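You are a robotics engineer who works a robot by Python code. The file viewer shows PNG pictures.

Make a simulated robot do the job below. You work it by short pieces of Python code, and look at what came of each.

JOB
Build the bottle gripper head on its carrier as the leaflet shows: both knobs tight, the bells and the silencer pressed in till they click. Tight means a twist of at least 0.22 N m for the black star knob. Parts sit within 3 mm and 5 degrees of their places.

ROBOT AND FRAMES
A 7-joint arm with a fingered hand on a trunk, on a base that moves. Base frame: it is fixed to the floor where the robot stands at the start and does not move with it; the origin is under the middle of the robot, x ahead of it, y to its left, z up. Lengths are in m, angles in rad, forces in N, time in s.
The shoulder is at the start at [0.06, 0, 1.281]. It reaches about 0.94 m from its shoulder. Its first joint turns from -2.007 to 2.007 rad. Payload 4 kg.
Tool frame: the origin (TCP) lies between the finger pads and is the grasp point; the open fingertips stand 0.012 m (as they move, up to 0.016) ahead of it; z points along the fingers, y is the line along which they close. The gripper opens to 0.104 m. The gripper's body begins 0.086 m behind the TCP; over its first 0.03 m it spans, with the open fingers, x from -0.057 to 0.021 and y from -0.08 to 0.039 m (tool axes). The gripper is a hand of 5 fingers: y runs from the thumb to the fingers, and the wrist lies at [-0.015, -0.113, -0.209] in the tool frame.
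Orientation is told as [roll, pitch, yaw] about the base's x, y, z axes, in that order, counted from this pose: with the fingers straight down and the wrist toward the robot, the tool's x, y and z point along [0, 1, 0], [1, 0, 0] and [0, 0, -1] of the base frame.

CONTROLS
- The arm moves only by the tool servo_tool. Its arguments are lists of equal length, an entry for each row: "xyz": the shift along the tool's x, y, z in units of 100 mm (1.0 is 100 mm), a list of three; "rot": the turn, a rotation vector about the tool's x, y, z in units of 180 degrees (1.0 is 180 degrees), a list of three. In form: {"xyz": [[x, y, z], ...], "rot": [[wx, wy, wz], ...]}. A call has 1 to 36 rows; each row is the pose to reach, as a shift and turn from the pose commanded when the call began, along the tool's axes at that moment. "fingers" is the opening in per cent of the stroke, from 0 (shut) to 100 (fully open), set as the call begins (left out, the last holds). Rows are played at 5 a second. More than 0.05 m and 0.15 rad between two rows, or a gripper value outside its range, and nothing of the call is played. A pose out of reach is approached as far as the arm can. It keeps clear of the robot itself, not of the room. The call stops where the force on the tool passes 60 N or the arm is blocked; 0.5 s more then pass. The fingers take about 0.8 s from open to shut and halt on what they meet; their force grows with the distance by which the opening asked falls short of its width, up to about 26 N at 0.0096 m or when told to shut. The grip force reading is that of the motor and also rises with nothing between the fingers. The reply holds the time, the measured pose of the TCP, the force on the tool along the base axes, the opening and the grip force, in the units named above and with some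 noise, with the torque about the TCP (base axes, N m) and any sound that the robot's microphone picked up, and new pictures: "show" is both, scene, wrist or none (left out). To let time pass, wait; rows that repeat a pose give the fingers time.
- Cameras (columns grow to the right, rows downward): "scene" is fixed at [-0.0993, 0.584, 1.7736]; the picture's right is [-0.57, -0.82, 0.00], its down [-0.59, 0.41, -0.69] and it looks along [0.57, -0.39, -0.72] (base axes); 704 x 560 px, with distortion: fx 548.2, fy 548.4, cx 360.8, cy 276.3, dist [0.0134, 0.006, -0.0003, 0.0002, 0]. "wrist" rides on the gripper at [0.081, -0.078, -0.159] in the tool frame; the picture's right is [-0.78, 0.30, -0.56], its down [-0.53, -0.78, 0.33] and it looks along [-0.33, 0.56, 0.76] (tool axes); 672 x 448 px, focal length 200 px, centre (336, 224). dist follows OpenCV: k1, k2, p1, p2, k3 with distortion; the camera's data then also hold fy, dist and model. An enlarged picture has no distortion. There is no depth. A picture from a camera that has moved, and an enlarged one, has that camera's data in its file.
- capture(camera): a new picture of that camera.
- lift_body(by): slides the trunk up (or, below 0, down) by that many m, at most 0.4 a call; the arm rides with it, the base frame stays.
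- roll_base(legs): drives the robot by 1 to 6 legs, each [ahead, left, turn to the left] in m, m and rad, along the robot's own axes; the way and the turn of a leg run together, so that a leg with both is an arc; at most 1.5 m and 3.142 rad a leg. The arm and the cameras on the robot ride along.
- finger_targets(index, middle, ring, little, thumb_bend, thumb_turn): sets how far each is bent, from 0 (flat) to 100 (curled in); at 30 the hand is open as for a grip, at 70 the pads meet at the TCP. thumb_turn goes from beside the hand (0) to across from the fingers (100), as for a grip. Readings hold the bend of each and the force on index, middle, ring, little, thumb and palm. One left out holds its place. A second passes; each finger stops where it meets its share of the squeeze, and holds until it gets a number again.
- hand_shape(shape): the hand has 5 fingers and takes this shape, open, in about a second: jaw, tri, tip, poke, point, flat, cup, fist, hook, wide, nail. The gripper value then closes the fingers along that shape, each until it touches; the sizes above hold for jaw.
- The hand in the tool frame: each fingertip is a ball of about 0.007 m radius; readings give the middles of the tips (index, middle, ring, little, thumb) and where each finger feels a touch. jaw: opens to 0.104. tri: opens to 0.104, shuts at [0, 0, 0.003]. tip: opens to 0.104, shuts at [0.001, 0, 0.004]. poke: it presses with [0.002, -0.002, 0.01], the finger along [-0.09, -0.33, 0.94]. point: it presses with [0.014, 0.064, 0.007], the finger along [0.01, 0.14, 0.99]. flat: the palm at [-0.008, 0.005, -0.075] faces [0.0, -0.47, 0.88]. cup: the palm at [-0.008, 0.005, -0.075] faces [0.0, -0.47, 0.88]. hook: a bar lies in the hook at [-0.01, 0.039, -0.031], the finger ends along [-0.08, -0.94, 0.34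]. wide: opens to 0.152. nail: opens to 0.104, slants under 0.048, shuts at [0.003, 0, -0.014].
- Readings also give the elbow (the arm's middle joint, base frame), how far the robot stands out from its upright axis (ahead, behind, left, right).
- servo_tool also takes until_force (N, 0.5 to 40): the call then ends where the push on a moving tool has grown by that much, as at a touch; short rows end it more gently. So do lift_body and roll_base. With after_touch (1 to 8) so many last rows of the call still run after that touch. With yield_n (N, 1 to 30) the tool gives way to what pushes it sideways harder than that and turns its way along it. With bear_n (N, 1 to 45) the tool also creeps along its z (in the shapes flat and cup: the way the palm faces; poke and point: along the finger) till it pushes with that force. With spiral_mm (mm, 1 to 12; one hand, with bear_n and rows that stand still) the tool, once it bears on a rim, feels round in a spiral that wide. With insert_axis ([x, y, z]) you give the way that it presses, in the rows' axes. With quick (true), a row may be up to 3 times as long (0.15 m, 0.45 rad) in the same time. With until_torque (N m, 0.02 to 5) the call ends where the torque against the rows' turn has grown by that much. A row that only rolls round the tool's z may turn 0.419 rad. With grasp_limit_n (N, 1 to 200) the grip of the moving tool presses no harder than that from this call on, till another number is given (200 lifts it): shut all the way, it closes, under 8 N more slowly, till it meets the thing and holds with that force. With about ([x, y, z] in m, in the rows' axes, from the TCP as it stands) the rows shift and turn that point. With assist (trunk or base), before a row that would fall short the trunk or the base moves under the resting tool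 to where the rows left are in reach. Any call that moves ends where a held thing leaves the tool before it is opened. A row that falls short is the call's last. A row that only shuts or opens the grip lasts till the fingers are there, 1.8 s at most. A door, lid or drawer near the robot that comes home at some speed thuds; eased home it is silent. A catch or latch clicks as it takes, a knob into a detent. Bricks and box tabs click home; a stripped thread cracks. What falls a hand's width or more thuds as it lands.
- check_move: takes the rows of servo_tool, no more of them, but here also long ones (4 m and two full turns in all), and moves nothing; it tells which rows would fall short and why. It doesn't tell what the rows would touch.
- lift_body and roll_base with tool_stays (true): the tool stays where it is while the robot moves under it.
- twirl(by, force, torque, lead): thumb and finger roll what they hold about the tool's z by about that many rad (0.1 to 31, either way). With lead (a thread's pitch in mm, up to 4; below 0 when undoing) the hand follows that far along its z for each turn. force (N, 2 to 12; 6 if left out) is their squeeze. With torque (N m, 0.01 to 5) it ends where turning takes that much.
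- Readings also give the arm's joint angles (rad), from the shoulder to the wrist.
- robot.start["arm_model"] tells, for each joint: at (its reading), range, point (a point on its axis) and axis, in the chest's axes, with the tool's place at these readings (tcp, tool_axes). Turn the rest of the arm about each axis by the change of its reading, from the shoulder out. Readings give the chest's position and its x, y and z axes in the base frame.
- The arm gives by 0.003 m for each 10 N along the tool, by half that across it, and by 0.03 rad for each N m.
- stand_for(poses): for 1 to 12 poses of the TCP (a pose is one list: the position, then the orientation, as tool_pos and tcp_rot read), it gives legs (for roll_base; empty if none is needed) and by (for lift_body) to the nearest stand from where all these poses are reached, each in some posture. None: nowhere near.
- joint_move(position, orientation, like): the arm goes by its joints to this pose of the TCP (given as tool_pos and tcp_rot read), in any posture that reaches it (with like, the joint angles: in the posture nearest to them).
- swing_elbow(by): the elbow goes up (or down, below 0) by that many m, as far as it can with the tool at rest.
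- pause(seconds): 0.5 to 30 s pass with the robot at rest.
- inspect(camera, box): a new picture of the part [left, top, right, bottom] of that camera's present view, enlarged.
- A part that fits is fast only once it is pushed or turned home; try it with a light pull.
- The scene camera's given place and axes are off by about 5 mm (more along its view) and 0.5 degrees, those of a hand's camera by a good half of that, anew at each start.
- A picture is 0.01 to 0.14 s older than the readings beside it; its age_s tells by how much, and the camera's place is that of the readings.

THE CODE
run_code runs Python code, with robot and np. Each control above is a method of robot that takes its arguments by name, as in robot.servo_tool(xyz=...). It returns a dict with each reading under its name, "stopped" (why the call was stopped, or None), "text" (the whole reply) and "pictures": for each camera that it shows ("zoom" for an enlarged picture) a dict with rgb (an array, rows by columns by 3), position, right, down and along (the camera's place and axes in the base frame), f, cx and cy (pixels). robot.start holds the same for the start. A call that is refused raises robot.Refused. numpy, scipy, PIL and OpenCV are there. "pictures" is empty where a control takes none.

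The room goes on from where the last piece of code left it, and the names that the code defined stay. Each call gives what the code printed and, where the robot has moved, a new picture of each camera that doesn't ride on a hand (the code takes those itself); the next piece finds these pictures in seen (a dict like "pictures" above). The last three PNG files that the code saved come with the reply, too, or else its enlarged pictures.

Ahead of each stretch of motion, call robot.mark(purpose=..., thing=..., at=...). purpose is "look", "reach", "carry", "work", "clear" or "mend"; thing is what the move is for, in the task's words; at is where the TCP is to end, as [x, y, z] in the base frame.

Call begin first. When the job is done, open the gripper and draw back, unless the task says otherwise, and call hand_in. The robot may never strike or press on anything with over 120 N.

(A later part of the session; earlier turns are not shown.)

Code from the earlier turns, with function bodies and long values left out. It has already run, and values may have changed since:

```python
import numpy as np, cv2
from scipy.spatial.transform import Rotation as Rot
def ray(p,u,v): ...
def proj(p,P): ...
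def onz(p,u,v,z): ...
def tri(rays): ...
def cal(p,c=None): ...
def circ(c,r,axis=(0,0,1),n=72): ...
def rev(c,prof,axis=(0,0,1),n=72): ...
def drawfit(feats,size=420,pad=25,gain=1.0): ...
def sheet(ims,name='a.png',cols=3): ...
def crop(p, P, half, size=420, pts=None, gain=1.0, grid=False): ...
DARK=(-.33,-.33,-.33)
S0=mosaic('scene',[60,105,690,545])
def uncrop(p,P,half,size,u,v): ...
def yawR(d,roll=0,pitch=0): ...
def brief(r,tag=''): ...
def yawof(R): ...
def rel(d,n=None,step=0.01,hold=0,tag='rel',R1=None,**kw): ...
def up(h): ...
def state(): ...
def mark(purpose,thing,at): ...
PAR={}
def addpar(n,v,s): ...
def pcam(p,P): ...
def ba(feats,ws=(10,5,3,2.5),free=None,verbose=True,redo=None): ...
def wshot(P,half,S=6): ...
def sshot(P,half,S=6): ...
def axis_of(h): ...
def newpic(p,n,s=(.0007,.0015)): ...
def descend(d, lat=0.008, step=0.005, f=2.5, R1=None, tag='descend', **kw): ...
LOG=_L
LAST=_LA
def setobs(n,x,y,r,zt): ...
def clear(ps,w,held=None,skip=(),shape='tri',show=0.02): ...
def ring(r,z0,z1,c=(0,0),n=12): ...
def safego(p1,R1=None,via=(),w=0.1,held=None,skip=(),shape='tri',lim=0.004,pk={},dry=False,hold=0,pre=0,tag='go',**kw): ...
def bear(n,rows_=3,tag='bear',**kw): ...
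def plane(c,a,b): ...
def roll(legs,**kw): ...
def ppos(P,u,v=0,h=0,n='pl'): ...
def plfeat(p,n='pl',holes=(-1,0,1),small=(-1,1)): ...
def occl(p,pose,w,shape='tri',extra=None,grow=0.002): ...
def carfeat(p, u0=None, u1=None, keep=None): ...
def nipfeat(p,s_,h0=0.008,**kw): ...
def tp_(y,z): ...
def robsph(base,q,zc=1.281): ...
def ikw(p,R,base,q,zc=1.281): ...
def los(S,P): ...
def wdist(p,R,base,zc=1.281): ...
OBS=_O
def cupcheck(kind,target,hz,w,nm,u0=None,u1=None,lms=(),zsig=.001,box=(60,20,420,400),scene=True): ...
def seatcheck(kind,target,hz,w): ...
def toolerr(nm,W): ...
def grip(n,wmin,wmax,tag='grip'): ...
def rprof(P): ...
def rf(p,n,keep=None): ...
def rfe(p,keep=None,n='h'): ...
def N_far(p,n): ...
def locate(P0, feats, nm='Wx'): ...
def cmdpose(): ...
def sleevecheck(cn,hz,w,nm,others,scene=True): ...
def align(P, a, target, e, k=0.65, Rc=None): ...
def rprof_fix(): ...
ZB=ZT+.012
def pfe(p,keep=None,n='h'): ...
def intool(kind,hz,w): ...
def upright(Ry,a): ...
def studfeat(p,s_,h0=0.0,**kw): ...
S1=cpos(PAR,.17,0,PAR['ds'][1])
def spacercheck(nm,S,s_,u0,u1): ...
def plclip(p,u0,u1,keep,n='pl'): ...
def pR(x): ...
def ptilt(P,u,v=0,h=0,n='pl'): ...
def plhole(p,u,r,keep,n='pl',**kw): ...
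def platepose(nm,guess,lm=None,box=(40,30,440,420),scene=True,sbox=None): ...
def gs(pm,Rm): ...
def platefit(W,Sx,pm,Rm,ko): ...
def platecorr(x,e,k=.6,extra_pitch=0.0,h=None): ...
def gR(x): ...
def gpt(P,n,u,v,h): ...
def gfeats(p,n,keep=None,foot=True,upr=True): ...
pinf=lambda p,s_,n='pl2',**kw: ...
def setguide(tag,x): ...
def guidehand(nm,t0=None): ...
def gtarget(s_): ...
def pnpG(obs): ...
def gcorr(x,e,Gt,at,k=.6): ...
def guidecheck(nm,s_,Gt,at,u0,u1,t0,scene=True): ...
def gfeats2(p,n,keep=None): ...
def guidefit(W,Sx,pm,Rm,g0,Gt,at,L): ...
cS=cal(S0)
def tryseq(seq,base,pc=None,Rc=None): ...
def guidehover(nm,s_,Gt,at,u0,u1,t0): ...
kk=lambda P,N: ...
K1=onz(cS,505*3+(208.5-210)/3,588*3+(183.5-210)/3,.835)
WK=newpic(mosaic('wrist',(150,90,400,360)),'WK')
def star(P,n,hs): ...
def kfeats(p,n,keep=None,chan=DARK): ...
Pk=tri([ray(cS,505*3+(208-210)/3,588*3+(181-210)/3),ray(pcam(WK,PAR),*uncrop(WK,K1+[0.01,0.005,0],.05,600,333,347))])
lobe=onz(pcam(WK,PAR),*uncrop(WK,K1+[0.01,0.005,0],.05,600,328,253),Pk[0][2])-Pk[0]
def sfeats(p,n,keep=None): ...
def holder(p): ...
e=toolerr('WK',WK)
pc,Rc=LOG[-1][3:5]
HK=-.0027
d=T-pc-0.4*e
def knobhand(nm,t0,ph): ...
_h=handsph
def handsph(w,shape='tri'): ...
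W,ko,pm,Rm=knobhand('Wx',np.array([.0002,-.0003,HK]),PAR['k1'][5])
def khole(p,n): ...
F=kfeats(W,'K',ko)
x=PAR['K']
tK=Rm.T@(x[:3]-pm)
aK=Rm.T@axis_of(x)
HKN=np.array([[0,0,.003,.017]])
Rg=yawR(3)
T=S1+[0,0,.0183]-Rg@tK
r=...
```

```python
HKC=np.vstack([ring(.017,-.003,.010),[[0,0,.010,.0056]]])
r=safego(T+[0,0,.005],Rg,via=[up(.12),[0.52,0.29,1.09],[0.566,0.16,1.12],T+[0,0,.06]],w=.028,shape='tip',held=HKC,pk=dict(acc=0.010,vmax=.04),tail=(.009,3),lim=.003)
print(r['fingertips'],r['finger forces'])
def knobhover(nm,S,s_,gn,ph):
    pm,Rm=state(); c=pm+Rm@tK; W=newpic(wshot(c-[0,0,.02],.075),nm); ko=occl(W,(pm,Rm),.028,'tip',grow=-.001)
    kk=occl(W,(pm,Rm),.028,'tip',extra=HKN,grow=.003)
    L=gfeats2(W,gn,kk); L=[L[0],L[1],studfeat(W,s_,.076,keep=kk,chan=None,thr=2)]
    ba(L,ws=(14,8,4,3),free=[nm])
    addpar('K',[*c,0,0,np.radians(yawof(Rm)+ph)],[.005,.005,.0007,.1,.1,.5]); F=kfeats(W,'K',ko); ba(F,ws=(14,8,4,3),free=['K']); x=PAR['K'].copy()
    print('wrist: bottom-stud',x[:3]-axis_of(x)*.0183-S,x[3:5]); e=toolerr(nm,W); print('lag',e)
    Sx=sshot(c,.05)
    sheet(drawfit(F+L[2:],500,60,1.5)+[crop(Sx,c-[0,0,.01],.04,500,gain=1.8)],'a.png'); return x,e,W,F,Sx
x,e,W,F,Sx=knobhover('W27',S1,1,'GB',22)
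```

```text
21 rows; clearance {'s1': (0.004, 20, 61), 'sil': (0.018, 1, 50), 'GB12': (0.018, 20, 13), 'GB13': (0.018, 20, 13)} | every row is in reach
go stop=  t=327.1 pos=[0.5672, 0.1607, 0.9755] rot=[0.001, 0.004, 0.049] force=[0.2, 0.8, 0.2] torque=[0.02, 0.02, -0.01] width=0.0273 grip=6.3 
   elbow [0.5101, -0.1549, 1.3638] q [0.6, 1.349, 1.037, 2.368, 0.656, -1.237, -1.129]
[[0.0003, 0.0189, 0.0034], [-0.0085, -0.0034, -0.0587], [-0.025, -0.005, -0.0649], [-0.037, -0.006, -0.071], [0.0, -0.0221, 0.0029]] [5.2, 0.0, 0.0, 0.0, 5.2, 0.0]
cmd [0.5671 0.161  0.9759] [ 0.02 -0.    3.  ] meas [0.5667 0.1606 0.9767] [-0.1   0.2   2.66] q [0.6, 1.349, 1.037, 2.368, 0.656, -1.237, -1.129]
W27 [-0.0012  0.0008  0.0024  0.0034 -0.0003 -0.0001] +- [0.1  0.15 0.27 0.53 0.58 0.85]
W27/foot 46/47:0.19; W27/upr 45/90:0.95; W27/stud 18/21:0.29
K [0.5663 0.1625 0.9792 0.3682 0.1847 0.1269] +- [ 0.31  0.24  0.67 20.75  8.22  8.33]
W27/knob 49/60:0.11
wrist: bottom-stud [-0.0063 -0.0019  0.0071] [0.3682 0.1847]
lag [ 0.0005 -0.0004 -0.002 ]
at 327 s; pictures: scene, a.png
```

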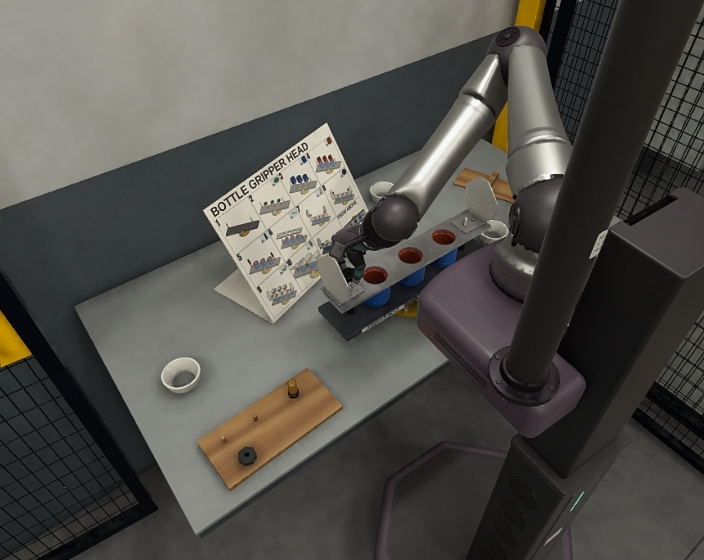

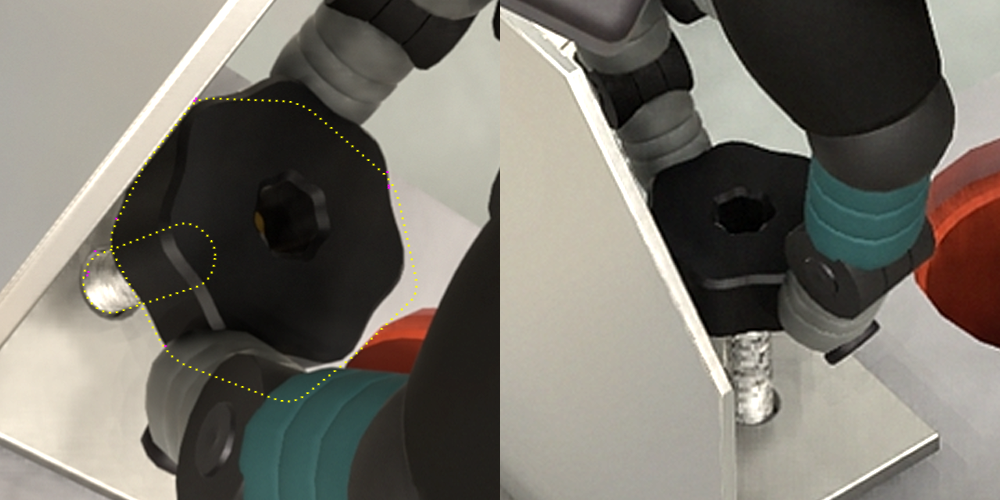

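```python
import inspect as _i
import glob,re
src=''
for f in sorted(glob.glob('lib*.py')):
    src+=open(f).read()+'\n'
for name in ['safego','rel','brief','newpic','crop','sheet','drawfit','ba','state','cmdpose','yawR','mark','mosaic','star','N_far','occl','clear','setobs']:
    m=list(re.finditer(r'^def '+name+r'\(.*?(?=^\S)',src+'\nX',flags=re.S|re.M))
    if m: print(m[-1].group(0))
    else: print('##',name,'missing')
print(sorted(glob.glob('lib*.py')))
```

```text
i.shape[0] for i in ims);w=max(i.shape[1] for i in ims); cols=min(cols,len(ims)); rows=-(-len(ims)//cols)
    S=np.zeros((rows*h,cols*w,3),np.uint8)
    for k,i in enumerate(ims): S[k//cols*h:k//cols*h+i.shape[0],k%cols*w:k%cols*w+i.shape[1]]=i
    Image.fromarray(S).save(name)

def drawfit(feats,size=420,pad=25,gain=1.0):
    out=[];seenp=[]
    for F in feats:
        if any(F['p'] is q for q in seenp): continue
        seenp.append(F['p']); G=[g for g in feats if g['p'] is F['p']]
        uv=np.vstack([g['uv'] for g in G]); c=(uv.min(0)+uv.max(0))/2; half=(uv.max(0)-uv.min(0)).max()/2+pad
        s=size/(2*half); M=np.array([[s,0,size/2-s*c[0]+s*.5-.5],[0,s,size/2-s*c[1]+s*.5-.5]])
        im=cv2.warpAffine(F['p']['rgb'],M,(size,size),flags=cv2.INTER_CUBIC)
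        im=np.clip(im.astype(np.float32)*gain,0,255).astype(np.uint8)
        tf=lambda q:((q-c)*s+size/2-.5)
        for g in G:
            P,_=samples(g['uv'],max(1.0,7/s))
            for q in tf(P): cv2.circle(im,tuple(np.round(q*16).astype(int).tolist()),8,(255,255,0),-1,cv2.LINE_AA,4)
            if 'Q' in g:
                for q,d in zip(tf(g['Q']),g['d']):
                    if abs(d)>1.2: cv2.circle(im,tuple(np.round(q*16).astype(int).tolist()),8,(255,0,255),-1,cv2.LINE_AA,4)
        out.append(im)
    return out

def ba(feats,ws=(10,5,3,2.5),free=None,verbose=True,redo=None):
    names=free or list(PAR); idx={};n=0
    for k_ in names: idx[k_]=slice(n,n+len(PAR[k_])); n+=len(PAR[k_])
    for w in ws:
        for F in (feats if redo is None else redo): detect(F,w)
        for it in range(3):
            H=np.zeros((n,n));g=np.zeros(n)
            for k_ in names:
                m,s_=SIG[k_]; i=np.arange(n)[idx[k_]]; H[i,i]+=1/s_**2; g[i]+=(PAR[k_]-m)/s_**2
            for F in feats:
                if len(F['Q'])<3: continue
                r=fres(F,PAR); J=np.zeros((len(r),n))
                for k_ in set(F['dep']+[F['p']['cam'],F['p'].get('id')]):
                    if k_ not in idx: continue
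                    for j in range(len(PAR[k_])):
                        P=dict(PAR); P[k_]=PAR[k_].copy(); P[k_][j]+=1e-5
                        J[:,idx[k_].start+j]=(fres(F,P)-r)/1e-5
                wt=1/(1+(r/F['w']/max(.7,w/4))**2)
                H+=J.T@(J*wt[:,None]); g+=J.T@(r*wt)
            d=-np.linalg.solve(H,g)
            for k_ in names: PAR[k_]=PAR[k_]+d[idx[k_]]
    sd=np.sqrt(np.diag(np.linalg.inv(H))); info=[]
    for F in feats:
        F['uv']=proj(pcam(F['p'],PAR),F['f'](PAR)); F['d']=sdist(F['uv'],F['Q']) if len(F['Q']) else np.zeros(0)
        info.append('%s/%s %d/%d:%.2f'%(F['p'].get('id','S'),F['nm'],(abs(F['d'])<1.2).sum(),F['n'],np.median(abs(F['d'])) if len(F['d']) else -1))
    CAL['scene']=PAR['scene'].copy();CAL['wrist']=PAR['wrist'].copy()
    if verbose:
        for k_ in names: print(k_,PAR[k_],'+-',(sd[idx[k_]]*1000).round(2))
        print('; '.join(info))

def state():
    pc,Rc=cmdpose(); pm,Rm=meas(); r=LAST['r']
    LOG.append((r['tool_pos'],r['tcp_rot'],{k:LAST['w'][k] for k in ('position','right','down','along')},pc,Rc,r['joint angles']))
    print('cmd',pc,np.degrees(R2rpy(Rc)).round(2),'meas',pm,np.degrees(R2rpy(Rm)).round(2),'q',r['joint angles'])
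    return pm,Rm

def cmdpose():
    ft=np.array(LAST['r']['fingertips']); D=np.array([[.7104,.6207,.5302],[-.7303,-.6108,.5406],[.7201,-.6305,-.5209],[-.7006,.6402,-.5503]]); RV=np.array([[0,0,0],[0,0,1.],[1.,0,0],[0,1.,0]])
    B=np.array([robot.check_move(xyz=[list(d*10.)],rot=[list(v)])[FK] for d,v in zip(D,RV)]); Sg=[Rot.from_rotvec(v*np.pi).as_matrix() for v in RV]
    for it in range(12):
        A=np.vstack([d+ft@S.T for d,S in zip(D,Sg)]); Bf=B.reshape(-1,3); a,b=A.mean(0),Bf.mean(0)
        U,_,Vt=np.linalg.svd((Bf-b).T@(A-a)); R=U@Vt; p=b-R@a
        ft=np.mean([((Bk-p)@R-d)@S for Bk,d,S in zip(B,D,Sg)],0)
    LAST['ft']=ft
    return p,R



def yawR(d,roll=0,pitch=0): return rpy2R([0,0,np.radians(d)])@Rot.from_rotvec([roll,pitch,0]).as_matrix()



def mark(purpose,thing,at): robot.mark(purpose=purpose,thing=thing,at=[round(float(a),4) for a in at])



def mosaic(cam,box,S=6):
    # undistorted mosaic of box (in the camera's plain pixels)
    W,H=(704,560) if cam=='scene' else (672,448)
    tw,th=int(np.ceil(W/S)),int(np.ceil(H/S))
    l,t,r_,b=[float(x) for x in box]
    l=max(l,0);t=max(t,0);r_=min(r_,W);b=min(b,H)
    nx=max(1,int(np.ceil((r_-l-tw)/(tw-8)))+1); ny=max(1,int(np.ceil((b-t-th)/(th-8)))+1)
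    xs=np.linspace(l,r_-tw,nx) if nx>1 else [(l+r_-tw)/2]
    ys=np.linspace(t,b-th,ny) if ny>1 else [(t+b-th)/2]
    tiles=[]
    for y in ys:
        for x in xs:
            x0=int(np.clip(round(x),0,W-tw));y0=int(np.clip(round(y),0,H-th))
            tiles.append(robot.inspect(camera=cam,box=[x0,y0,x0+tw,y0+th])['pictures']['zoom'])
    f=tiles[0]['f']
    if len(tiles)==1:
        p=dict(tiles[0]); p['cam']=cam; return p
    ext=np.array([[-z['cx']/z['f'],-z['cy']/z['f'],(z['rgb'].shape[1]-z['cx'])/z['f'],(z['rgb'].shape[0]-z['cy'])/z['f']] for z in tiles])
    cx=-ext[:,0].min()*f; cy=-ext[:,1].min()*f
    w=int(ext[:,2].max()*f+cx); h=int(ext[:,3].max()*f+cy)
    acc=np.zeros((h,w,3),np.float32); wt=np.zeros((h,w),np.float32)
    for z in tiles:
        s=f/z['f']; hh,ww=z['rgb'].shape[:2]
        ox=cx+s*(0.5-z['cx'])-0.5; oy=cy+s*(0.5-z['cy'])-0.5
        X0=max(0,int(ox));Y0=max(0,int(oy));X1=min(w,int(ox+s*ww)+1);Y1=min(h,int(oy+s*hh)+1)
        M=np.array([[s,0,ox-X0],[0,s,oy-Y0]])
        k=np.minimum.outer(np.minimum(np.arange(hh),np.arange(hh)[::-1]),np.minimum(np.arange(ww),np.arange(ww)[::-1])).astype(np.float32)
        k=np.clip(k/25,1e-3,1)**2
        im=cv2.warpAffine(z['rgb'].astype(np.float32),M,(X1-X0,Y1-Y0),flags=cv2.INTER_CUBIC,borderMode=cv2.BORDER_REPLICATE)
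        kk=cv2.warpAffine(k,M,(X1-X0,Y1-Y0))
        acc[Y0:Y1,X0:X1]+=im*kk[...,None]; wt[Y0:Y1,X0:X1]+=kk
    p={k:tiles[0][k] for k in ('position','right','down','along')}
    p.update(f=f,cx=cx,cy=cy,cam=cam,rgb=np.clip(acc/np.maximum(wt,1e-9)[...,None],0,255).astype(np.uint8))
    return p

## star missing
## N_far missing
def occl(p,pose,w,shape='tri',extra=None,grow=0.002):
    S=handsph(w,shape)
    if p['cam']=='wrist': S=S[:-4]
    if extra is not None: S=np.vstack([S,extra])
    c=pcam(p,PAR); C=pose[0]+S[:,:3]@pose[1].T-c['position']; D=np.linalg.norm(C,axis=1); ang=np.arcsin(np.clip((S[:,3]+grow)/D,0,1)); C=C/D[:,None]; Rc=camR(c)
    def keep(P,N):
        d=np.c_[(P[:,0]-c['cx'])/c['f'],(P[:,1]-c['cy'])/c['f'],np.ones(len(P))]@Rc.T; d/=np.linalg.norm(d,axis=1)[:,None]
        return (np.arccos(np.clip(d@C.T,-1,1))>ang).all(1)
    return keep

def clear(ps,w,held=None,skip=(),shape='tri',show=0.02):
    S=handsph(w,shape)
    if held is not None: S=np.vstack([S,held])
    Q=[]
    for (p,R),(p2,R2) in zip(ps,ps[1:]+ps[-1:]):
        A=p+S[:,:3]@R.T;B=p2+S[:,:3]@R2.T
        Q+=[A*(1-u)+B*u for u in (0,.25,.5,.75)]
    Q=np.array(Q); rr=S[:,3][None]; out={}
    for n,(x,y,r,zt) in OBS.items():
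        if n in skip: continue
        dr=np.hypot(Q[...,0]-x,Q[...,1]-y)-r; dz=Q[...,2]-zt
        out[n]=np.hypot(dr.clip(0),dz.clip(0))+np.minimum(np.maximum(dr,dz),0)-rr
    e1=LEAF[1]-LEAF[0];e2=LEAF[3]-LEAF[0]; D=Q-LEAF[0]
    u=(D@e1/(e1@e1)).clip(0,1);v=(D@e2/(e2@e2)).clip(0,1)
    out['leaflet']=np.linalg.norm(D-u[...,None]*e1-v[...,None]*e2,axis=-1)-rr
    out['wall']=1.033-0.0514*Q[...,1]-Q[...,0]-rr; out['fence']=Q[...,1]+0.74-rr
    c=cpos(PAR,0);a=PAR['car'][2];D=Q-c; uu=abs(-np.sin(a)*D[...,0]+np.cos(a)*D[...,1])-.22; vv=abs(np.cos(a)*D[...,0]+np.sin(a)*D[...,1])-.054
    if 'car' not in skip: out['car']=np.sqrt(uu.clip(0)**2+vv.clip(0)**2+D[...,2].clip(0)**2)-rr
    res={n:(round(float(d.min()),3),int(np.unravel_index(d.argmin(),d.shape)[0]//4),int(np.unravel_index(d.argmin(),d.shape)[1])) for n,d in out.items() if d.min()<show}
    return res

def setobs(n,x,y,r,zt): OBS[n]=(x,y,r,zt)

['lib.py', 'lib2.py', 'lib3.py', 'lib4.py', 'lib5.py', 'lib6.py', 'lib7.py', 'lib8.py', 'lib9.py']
at 327 s; pictures: none, as the robot has not moved
```

```python
pm,Rm=state(); c=pm+Rm@tK
W=PAR and wshot(c-[0,0,.01],.04); Sx=sshot(c-[0,0,.01],.045)
sheet([crop(W,c-[0,0,.01],.035,700,gain=1.5),crop(Sx,c-[0,0,.01],.04,700,gain=1.8)],'a.png')
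print(pm,LOG[-1][3],LAST['r']['fingertips'],LAST['r']['gripper_width'],LAST['r'].get('touch'))
```

```text
cmd [0.5671 0.161  0.9759] [ 0.02 -0.    3.  ] meas [0.5667 0.1606 0.9767] [-0.1   0.2   2.66] q [0.6, 1.349, 1.037, 2.368, 0.656, -1.237, -1.129]
[0.5667 0.1606 0.9767] [0.5671 0.161  0.9759] [[0.0003, 0.0189, 0.0034], [-0.0085, -0.0034, -0.0587], [-0.025, -0.005, -0.0649], [-0.037, -0.006, -0.071], [0.0, -0.0221, 0.0029]] 0.0273 [[-0.0001, 0.0147, 0.0039], None, None, None, [-0.0004, -0.017, 0.0035]]
at 327 s; pictures: scene, a.png
```

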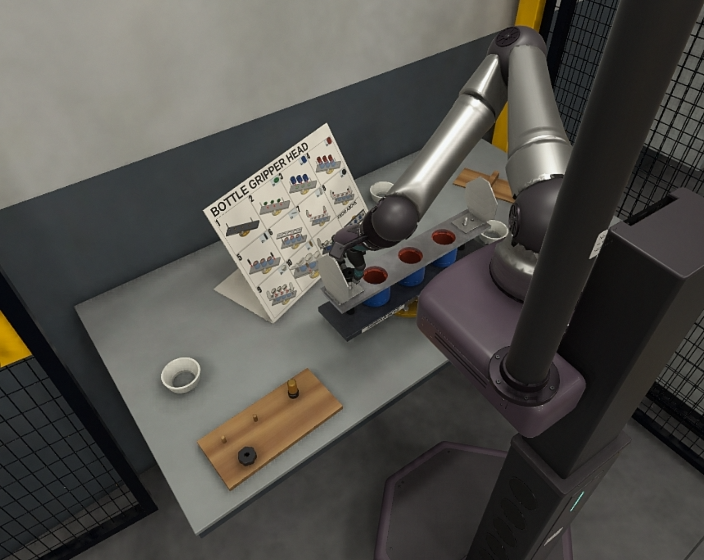

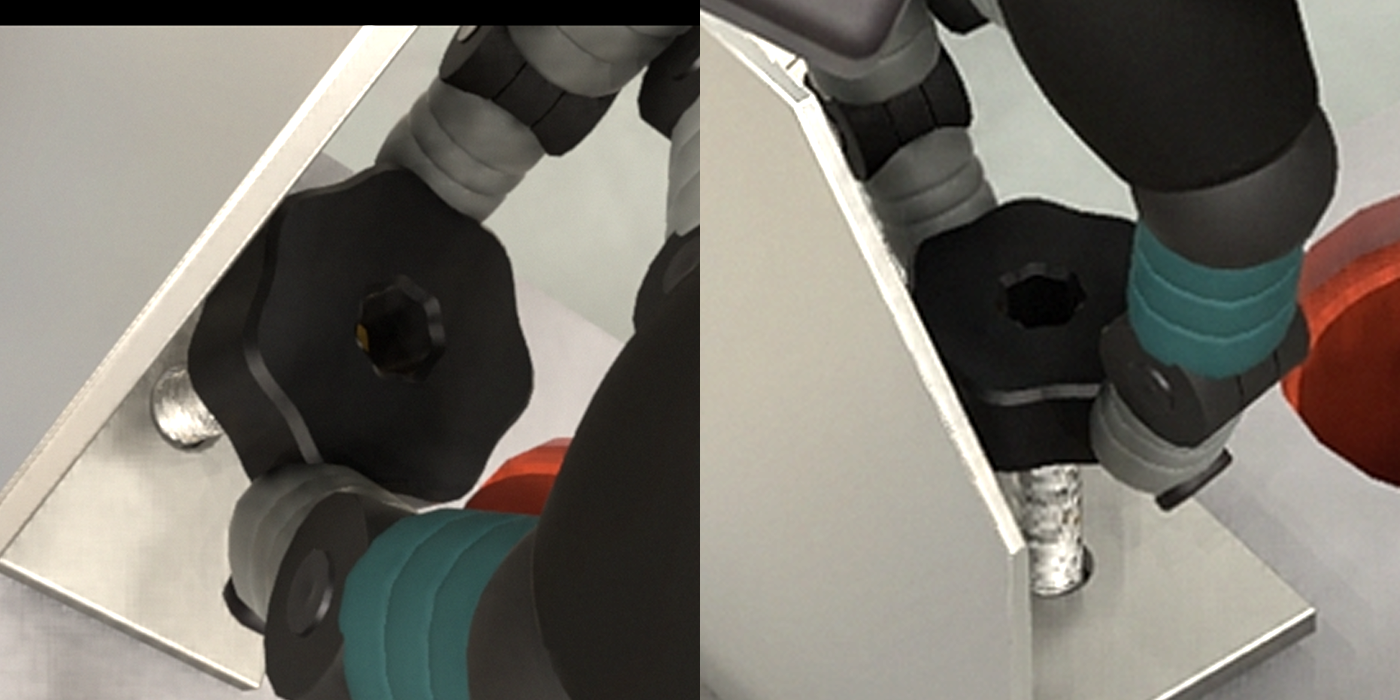

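```python
W=newpic(W,'W28'); PAR['W28'][:]=PAR['W27']
cw=c-[0,0,.01]
uw=uncrop(W,cw,.035,700,401,327); us=uncrop(Sx,cw,.04,700,342,295)
P,res=tri([ray(pcam(W,PAR),*uw),ray(cal(Sx),*us)]); print('hole',P,res,'minus stud',P-S1,'expected',c,PAR['W27'])
ko=occl(W,(pm,Rm),.028,'tip',grow=-.001)
a_=uncrop(W,cw,.035,700,330,130); b_=uncrop(W,cw,.035,700,140,370); nn=np.array([-(b_-a_)[1],(b_-a_)[0]]); nn/=np.linalg.norm(nn)
if (uw-a_)@nn<0: nn=-nn
keepw=lambda Pp,N: ko(Pp,N)&((Pp-a_)@nn>6)
best=[]
for ph in np.arange(0,51.4,8.5):
    addpar('K',[*P,0,0,np.radians(ph)],[.002,.002,.001,.05,.05,.3]); F=kfeats(W,'K',keepw); ba(F,ws=(8,5,3,3),free=['K'],verbose=False)
    best.append(((abs(F[0]['d'])<1.2).sum(),F[0]['n'],PAR['K'].copy()))
    print(ph,best[-1])
x=max(best,key=lambda b:b[0])[2]; addpar('K',x,[.002,.002,.001,.05,.05,.3]); F=kfeats(W,'K',keepw); ba(F,ws=(4,3,3),free=['K'])
pts=star(PAR,'K',[(0.0004,0),(0,-.0125)])
sheet([crop(W,cw,.035,700,pts=pts,gain=1.5),crop(Sx,cw,.04,700,pts=pts,gain=1.8)],'a.png')
```

```text
hole [0.5658 0.1622 0.979 ] [0.00032497151208361614, 0.0003249715120838227] minus stud [-0.0006  0.0009  0.0239] expected [0.566  0.1608 0.9794] [-0.0012  0.0008  0.0024  0.0034 -0.0003 -0.0001]
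0.0 (np.int64(9), 33, array([ 0.5666,  0.1616,  0.9788, -0.0439,  0.0014,  0.2167]))
8.5 (np.int64(15), 24, array([ 0.5673,  0.163 ,  0.9794,  0.1025, -0.1034,  0.2652]))
17.0 (np.int64(31), 35, array([ 0.5661,  0.1619,  0.9784,  0.0399, -0.0511,  0.4187]))
25.5 (np.int64(30), 33, array([ 0.566 ,  0.1619,  0.9785,  0.0402, -0.0519,  0.4187]))
34.0 (np.int64(36), 47, array([ 0.5659,  0.1617,  0.9785,  0.0265, -0.0665,  0.4398]))
42.5 (np.int64(36), 46, array([ 0.5658,  0.1617,  0.9785,  0.026 , -0.0669,  0.4387]))
51.0 (np.int64(11), 39, array([ 0.5658,  0.1622,  0.9811, -0.021 ,  0.0299,  1.0401]))
K [ 0.5658  0.1617  0.9785  0.0255 -0.0697  0.4402] +- [ 0.42  0.27  0.89 10.51 18.4  10.12]
W28/knob 38/47:0.35
at 327 s; pictures: a.png
```

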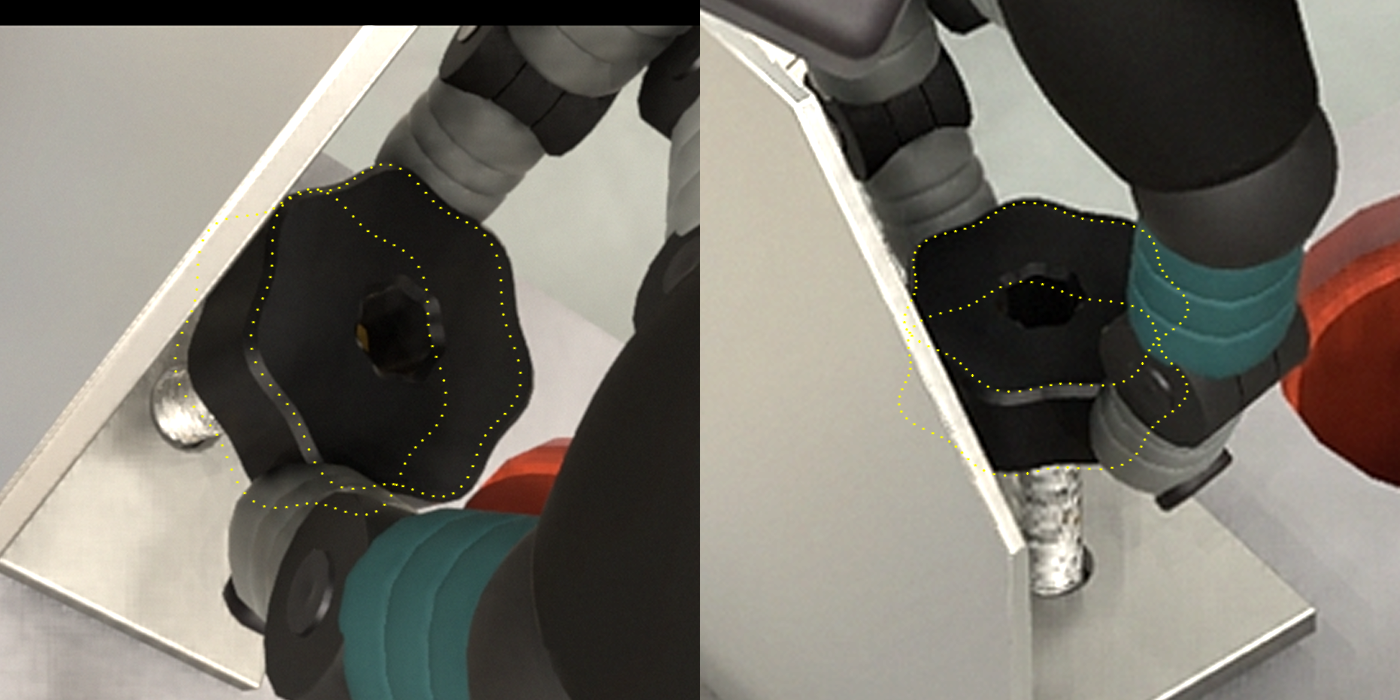

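```python
Sx=newpic(Sx,'S28',s=(.0005,.0003))
ks=occl(Sx,(pm,Rm),.028,'tip',grow=0.0)
a2=uncrop(Sx,cw,.04,700,200,240); b2=uncrop(Sx,cw,.04,700,300,480); n2=np.array([-(b2-a2)[1],(b2-a2)[0]]); n2/=np.linalg.norm(n2)
if (us-a2)@n2<0: n2=-n2
lim_=uncrop(Sx,cw,.04,700,395,300)[0]
keeps=lambda Pp,N: ((Pp-a2)@n2>2)&(Pp[:,0]<lim_)
addpar('K',[0.5658,0.1617,0.9785,0,0,.44],[.002,.002,.001,.05,.05,.3]); F=kfeats(W,'K',keepw)+kfeats(Sx,'K',keeps); ba(F,ws=(8,5,3,3),free=['K'])
x=PAR['K'].copy(); print('bottom-stud',x[:3]-axis_of(x)*.0183-S1)
pts=star(PAR,'K',[(0.0004,0),(0,-.0125)])
sheet(drawfit(F,700,20,1.6),'a.png')
```

```text
K [ 0.5657  0.162   0.9791  0.0356 -0.0642  0.4174] +- [0.17 0.12 0.33 7.99 7.06 7.47]
W28/knob 31/37:0.38; S28/knob 5/11:1.66
bottom-stud [-0.0013  0.0019  0.0057]
at 327 s; pictures: a.png
```

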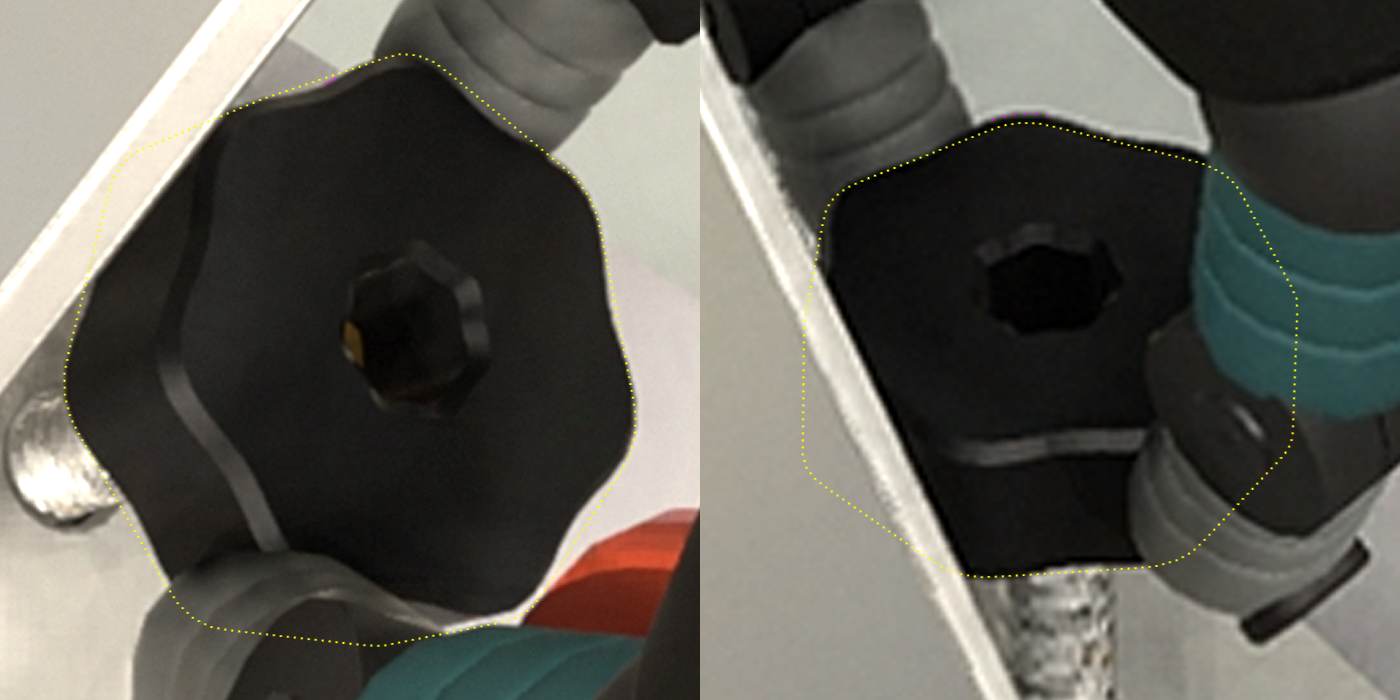

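```python
print(PAR['ds'],toolerr('W27',W))
pc,Rc=cmdpose()
mark('carry','star knob',pc+[.0007,-.0013,-.008])
r=descend([.0007,-.0013,-.014],lat=.003,step=.002,f=2.0)
pm,Rm=state(); print(r['fingertips'],r['touch'])
c=pm+Rm@tK; cw=c-[0,0,.01]
W=wshot(cw,.04); Sx=sshot(cw,.045)
sheet([crop(W,cw,.035,700,gain=1.5),crop(Sx,cw,.04,700,gain=1.8)],'a.png')
```

```text
[0.004  0.0982 0.1701] [ 0.0005 -0.0004 -0.002 ]
descend stop=  t=329.0 pos=[0.5663, 0.1589, 0.9626] rot=[0.001, 0.006, 0.049] force=[0.3, 0.8, -0.4] torque=[0.01, -0.01, -0.02] width=0.0273 grip=6.1 
cmd [0.5677 0.1596 0.9619] [ 0.01 -0.    3.  ] meas [0.5663 0.1618 0.9622] [-0.05  0.24  2.56] q [0.597, 1.384, 1.007, 2.354, 0.616, -1.244, -1.124]
[[0.0003, 0.0189, 0.0034], [-0.0085, -0.0034, -0.0587], [-0.025, -0.005, -0.0649], [-0.037, -0.006, -0.071], [0.0, -0.0221, 0.0029]] [[-0.0007, 0.0154, 0.0039], None, None, None, [-0.0006, -0.0171, 0.0029]]
at 329 s; pictures: scene, a.png
```

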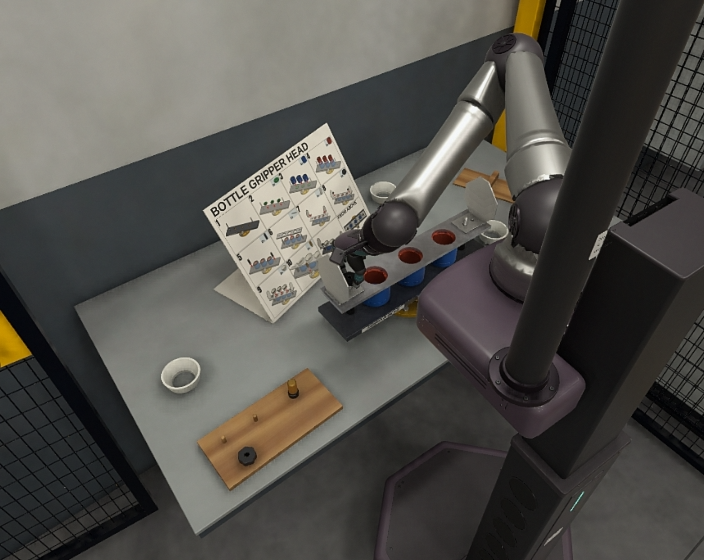

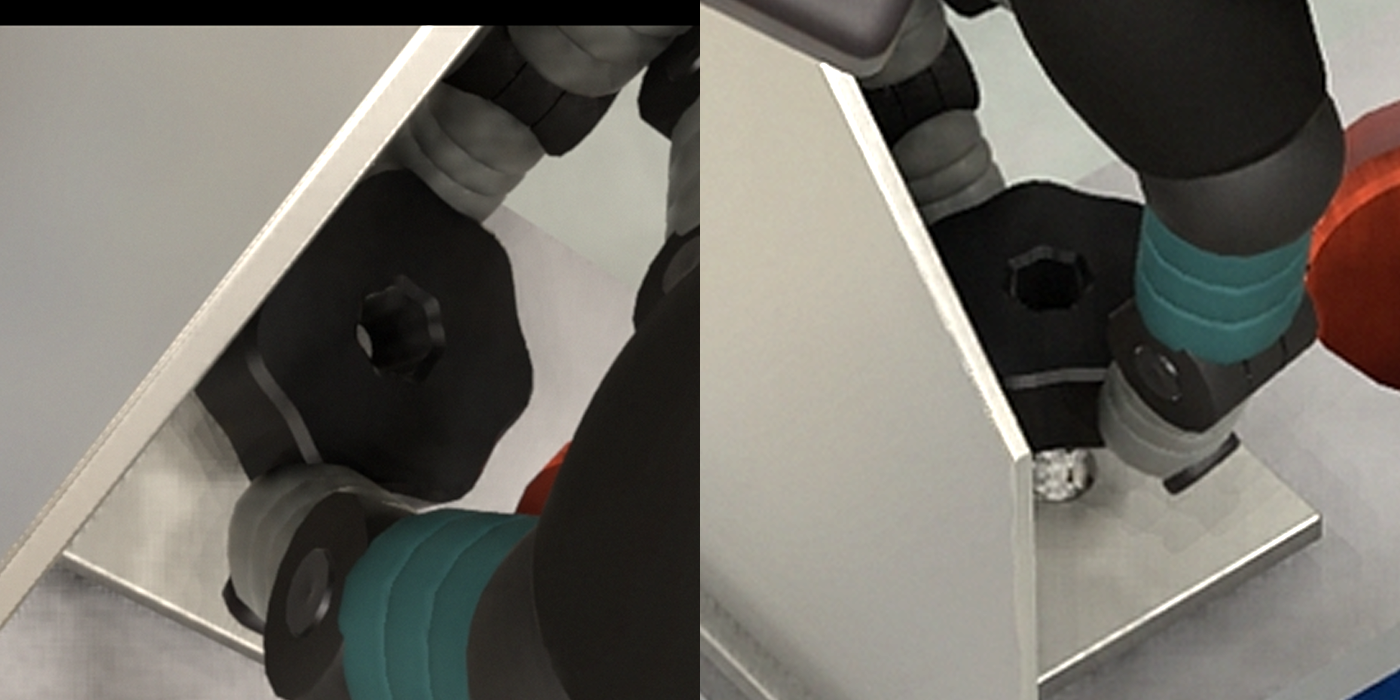

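```python
pc,Rc=cmdpose()
mark('carry','star knob',pc+[0,0,-.01])
r=rel([-.0003,.0004,-.014],step=.002,until_force=2.0,tag='down')
pm,Rm=state(); print(r['fingertips'],r['touch'])
c=pm+Rm@tK; cw=c-[0,0,.01]
W=wshot(cw,.04); Sx=sshot(cw,.045)
sheet([crop(W,cw,.035,700,gain=1.5),crop(Sx,cw,.04,700,gain=1.8)],'a.png')
```

```text
down stop= stopped in row 7: the force on the tool changed by as much as was asked; the commanded pos t=330.8 pos=[0.5668, 0.1602, 0.9543] rot=[0.0, 0.004, 0.049] force=[1.1, 0.3, -0.5] torque=[0.03, 0.0, -0.04] width=0.0274 grip=5.9 
cmd [0.5675 0.1599 0.9544] [-0.01 -0.    3.  ] meas [0.5672 0.1605 0.9541] [-0.19  0.16  2.61] q [0.588, 1.403, 0.983, 2.344, 0.586, -1.244, -1.112]
[[0.0003, 0.0189, 0.0034], [-0.0085, -0.0034, -0.0587], [-0.025, -0.005, -0.0649], [-0.037, -0.006, -0.071], [0.0, -0.0221, 0.0029]] [[-0.0001, 0.015, 0.0036], None, None, None, [0.0005, -0.0173, 0.0032]]
at 331 s; pictures: scene, a.png
```

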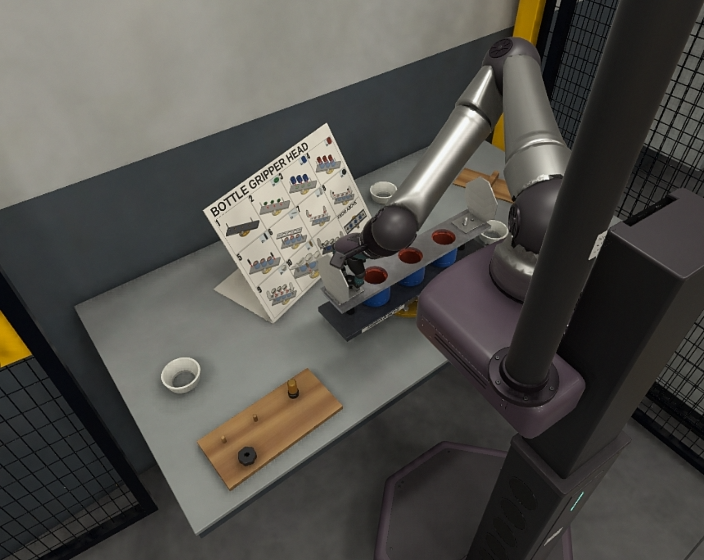

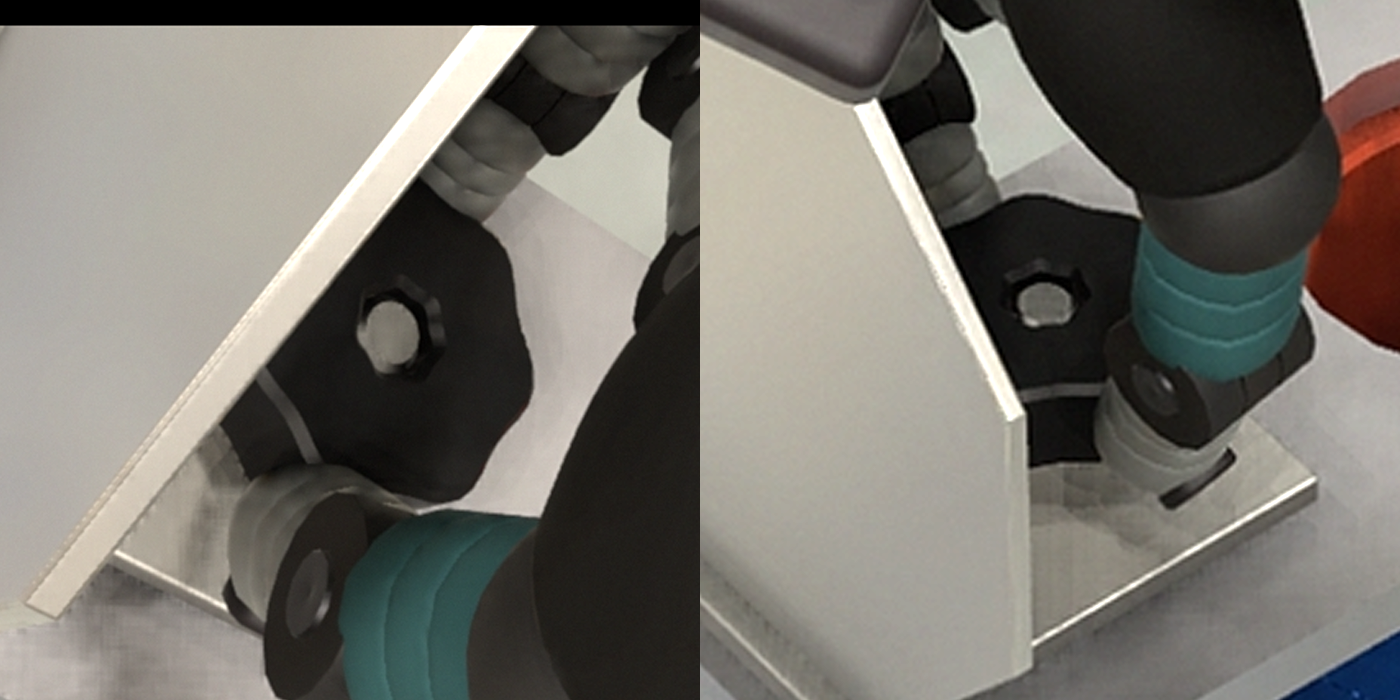

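```python
pc,Rc=cmdpose(); z0=pc[2]
mark('work','star knob',pc+[0,0,-.003])
r=robot.twirl(by=12.6,lead=1.25,force=6); brief(r,'twirl'); print(r['text'])
pm,Rm=state()
cw=S1+[0,0,-.005]
W=wshot(cw,.04); Sx=sshot(cw,.045)
sheet([crop(W,cw,.035,700,gain=1.5),crop(Sx,cw,.04,700,gain=1.8)],'a.png')
```

```text
twirl stop=  t=366.9 pos=[0.567, 0.1598, 0.9517] rot=[0.0, 0.006, 0.049] force=[-0.5, -0.8, 0.6] torque=[-0.02, 0.02, 0.02] width=0.0346 grip=0.1 {'fingers rolled': 12.566, 'strokes': 18}
t: 366.9
tool_pos: [0.567, 0.1598, 0.9517]
tcp_rot: [0.0, 0.006, 0.049]
force: [-0.5, -0.8, 0.6]
wrist_torque: [-0.02, 0.02, 0.02]
gripper_width: 0.0346
finger_force: 0.1
shape: tip
bend: [58.0, 96.0, 97.0, 99.0, 59.0, 100.0]
finger forces: [0.1, 0.0, 0.0, 0.1, 0.1, 0.0]
fingertips: [[0.0081, 0.0231, 0.0038], [-0.0086, -0.0032, -0.0526], [-0.0244, -0.0055, -0.0591], [-0.036, -0.0069, -0.0658], [-0.0082, -0.0251, 0.0026]]
joint angles: [0.586, 1.408, 0.976, 2.34, 0.579, -1.244, -1.11]
elbow: [0.5189, -0.1549, 1.3437]
trunk travel left (down, up): [-0.864, 0.126]
robot x, y, heading: [0.1747, 0.0441, -0.005]
stands out: [0.444, 0.276, 0.276, 0.276]
chest position: [0.1746, 0.0376, 1.2834]
chest axes: [[1.0, -0.0048, -0.0014], [0.0048, 1.0, -0.0003], [0.0014, 0.0003, 1.0]]
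fingers rolled: 12.566
strokes: 18
cmd [0.5675 0.1597 0.9522] [0.   0.01 2.99] meas [0.566  0.1603 0.9527] [0.01 0.21 2.61] q [0.586, 1.408, 0.976, 2.34, 0.579, -1.244, -1.11]
at 367 s; pictures: scene, a.png
```

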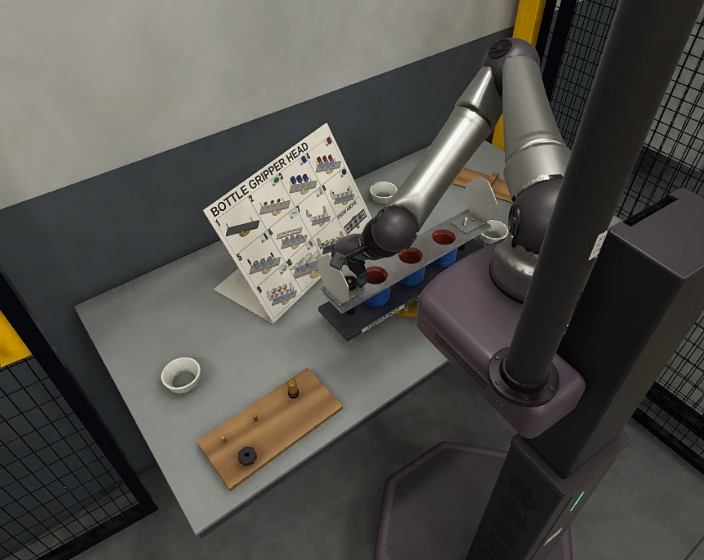

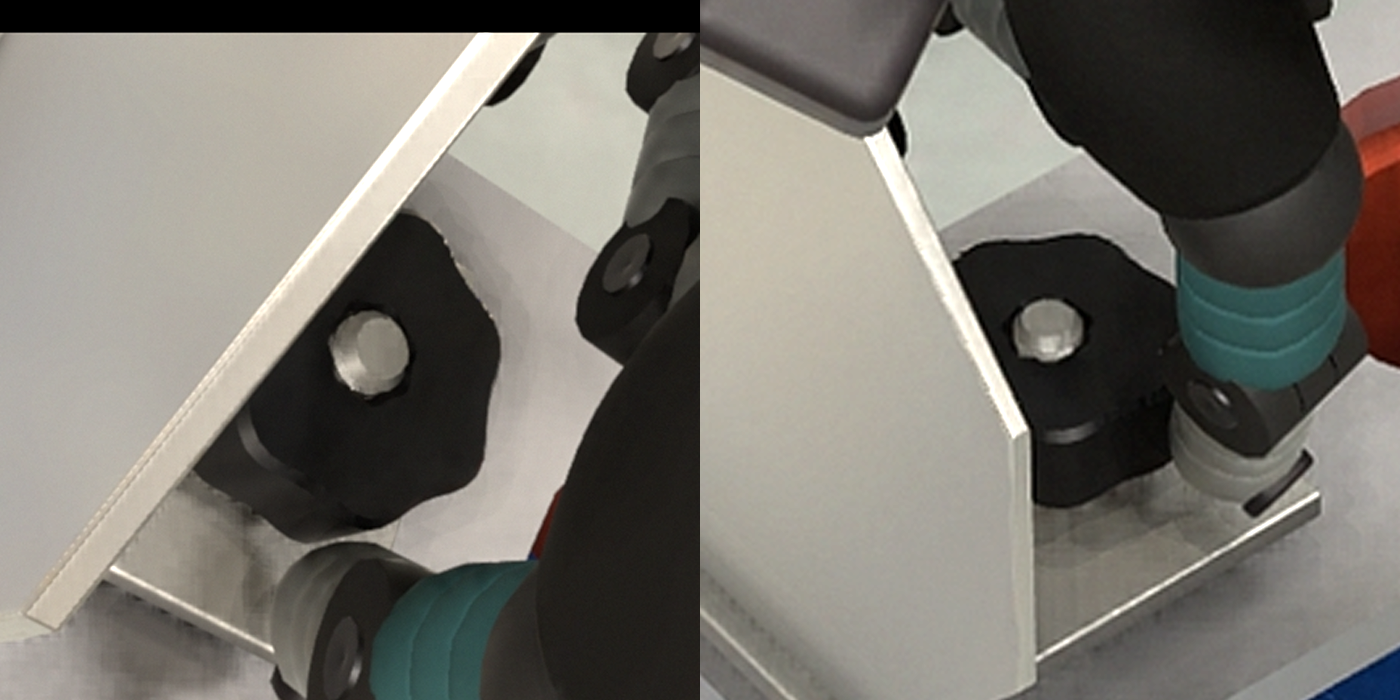

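```python
def knobz(W,Sx,S,z0,keepw,keeps,nmw,nms):
    # fit the knob on its stud: only height and phase are free
    best=[]
    for ph in np.arange(0,51.4,8.5):
        addpar('K',[S[0],S[1],z0,0,0,np.radians(ph)],[.0002,.0002,.003,.002,.002,.3]); F=kfeats(W,'K',keepw)+(kfeats(Sx,'K',keeps) if Sx is not None else []); ba(F,ws=(10,6,4,3),free=['K'],verbose=False)
        best.append((sum((abs(f['d'])<1.2).sum() for f in F),PAR['K'].copy()))
    print([(int(b[0]),round(b[1][2],4),round(b[1][5],2)) for b in best])
    x=max(best,key=lambda b:b[0])[1]; addpar('K',x,[.0003,.0003,.003,.002,.002,.3]); F=kfeats(W,'K',keepw)+(kfeats(Sx,'K',keeps) if Sx is not None else []); ba(F,ws=(4,3,3),free=['K']); return F
def side(p,P,half,size,a,b,inside,m=3):
    a=uncrop(p,P,half,size,*a); b=uncrop(p,P,half,size,*b); i=uncrop(p,P,half,size,*inside); n=np.array([-(b-a)[1],(b-a)[0]]); n/=np.linalg.norm(n)
    if (i-a)@n<0: n=-n
    return lambda Pp,N:(Pp-a)@n>m
W=newpic(W,'W29'); PAR['W29'][:]=PAR['W27']; Sx=newpic(Sx,'S29',s=(.0005,.0003))
kw_=side(W,cw,.035,700,(400,205),(190,470),(450,400),6); k1_=side(Sx,cw,.04,700,(255,250),(335,430),(400,300)); k2_=side(Sx,cw,.04,700,(460,200),(460,500),(400,300)); k3_=side(Sx,cw,.04,700,(335,430),(335,600),(400,300))
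F=knobz(W,Sx,S1,.953,kw_,lambda P,N:k1_(P,N)&k2_(P,N),'W29','S29')
sheet(drawfit(F,700,20,1.6),'a.png')
```

```text
[(40, np.float64(0.9536), np.float64(-0.02)), (40, np.float64(0.9536), np.float64(-0.02)), (36, np.float64(0.9534), np.float64(0.02)), (34, np.float64(0.9534), np.float64(0.04)), (39, np.float64(0.9536), np.float64(0.88)), (40, np.float64(0.9536), np.float64(0.88)), (40, np.float64(0.9536), np.float64(0.88))]
K [ 0.5654  0.1621  0.9543  0.0009  0.     -0.0331] +- [0.13 0.16 0.23 1.93 1.94 8.61]
W29/knob 31/65:0.17; S29/knob 12/12:0.18
at 367 s; pictures: a.png
```

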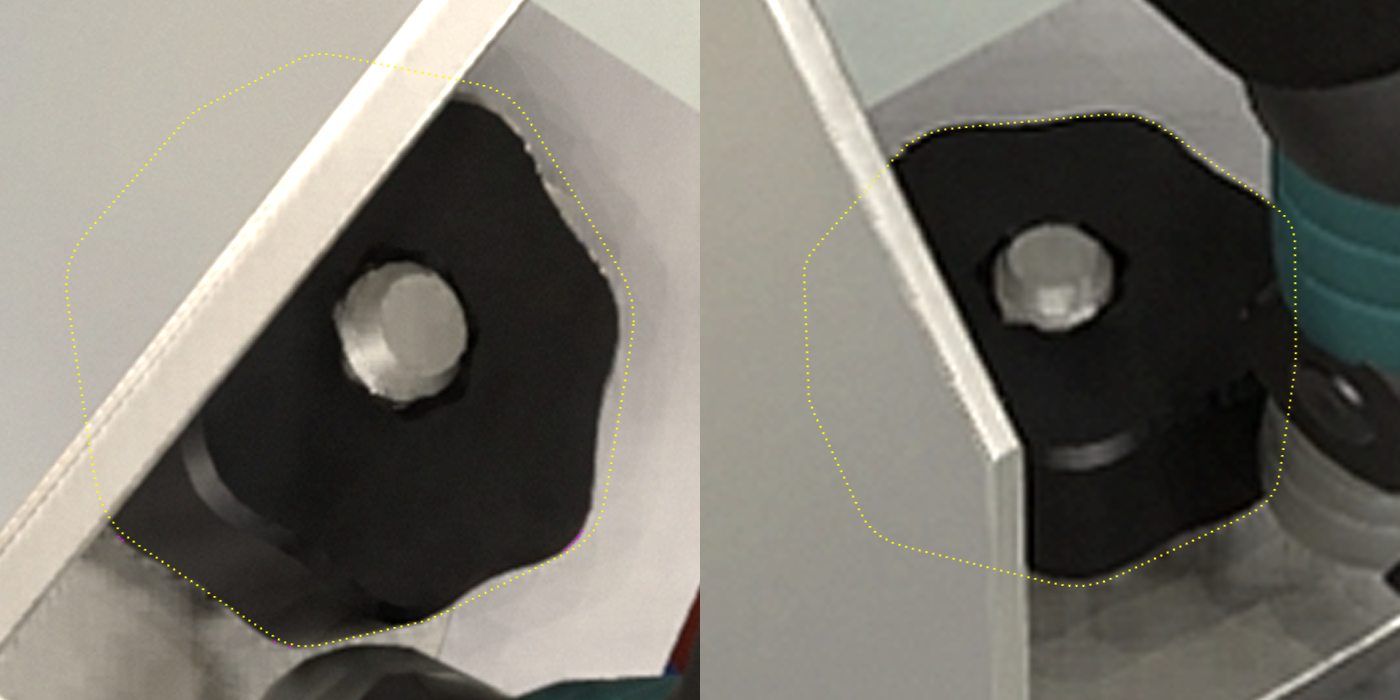

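```python
pc,Rc=cmdpose()
mark('work','star knob',pc+[0,0,-.003])
r=robot.twirl(by=14,lead=1.9,force=7,torque=0.12); brief(r,'twirl'); print(r['stopped'],r['text'][-400:])
pm,Rm=state()
cw=S1+[0,0,-.005]
W=wshot(cw,.04); Sx=sshot(cw,.045)
sheet([crop(W,cw,.035,700,gain=1.5),crop(Sx,cw,.04,700,gain=1.8)],'a.png')
```

```text
twirl stop= the twist at the wrist rose to the torque asked for t=412.1 pos=[0.5683, 0.1602, 0.9483] rot=[0.004, 0.003, 0.247] force=[0.1, 0.3, 0.3] torque=[-0.01, -0.02, 0.01] width=0.0428 grip=0.0 {'mean force': [0.47, -0.14, -0.18], 'fingers rolled': 8.709, 'strokes': 14}
the twist at the wrist rose to the torque asked for .997, -1.138]
elbow: [0.5141, -0.1463, 1.3844]
trunk travel left (down, up): [-0.864, 0.126]
robot x, y, heading: [0.1747, 0.0441, -0.005]
stands out: [0.445, 0.276, 0.276, 0.276]
chest position: [0.1747, 0.0376, 1.2834]
chest axes: [[1.0, -0.0048, -0.0014], [0.0048, 1.0, -0.0003], [0.0014, 0.0003, 1.0]]
fingers rolled: 8.709
strokes: 14
stopped: the twist at the wrist rose to the torque asked for
cmd [0.5679 0.1601 0.949 ] [ 0.22  0.03 14.34] meas [0.5674 0.1593 0.9492] [ 0.27  0.06 14.17] q [0.579, 1.279, 0.869, 2.342, 0.478, -0.997, -1.138]
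at 412 s; pictures: scene, a.png
```

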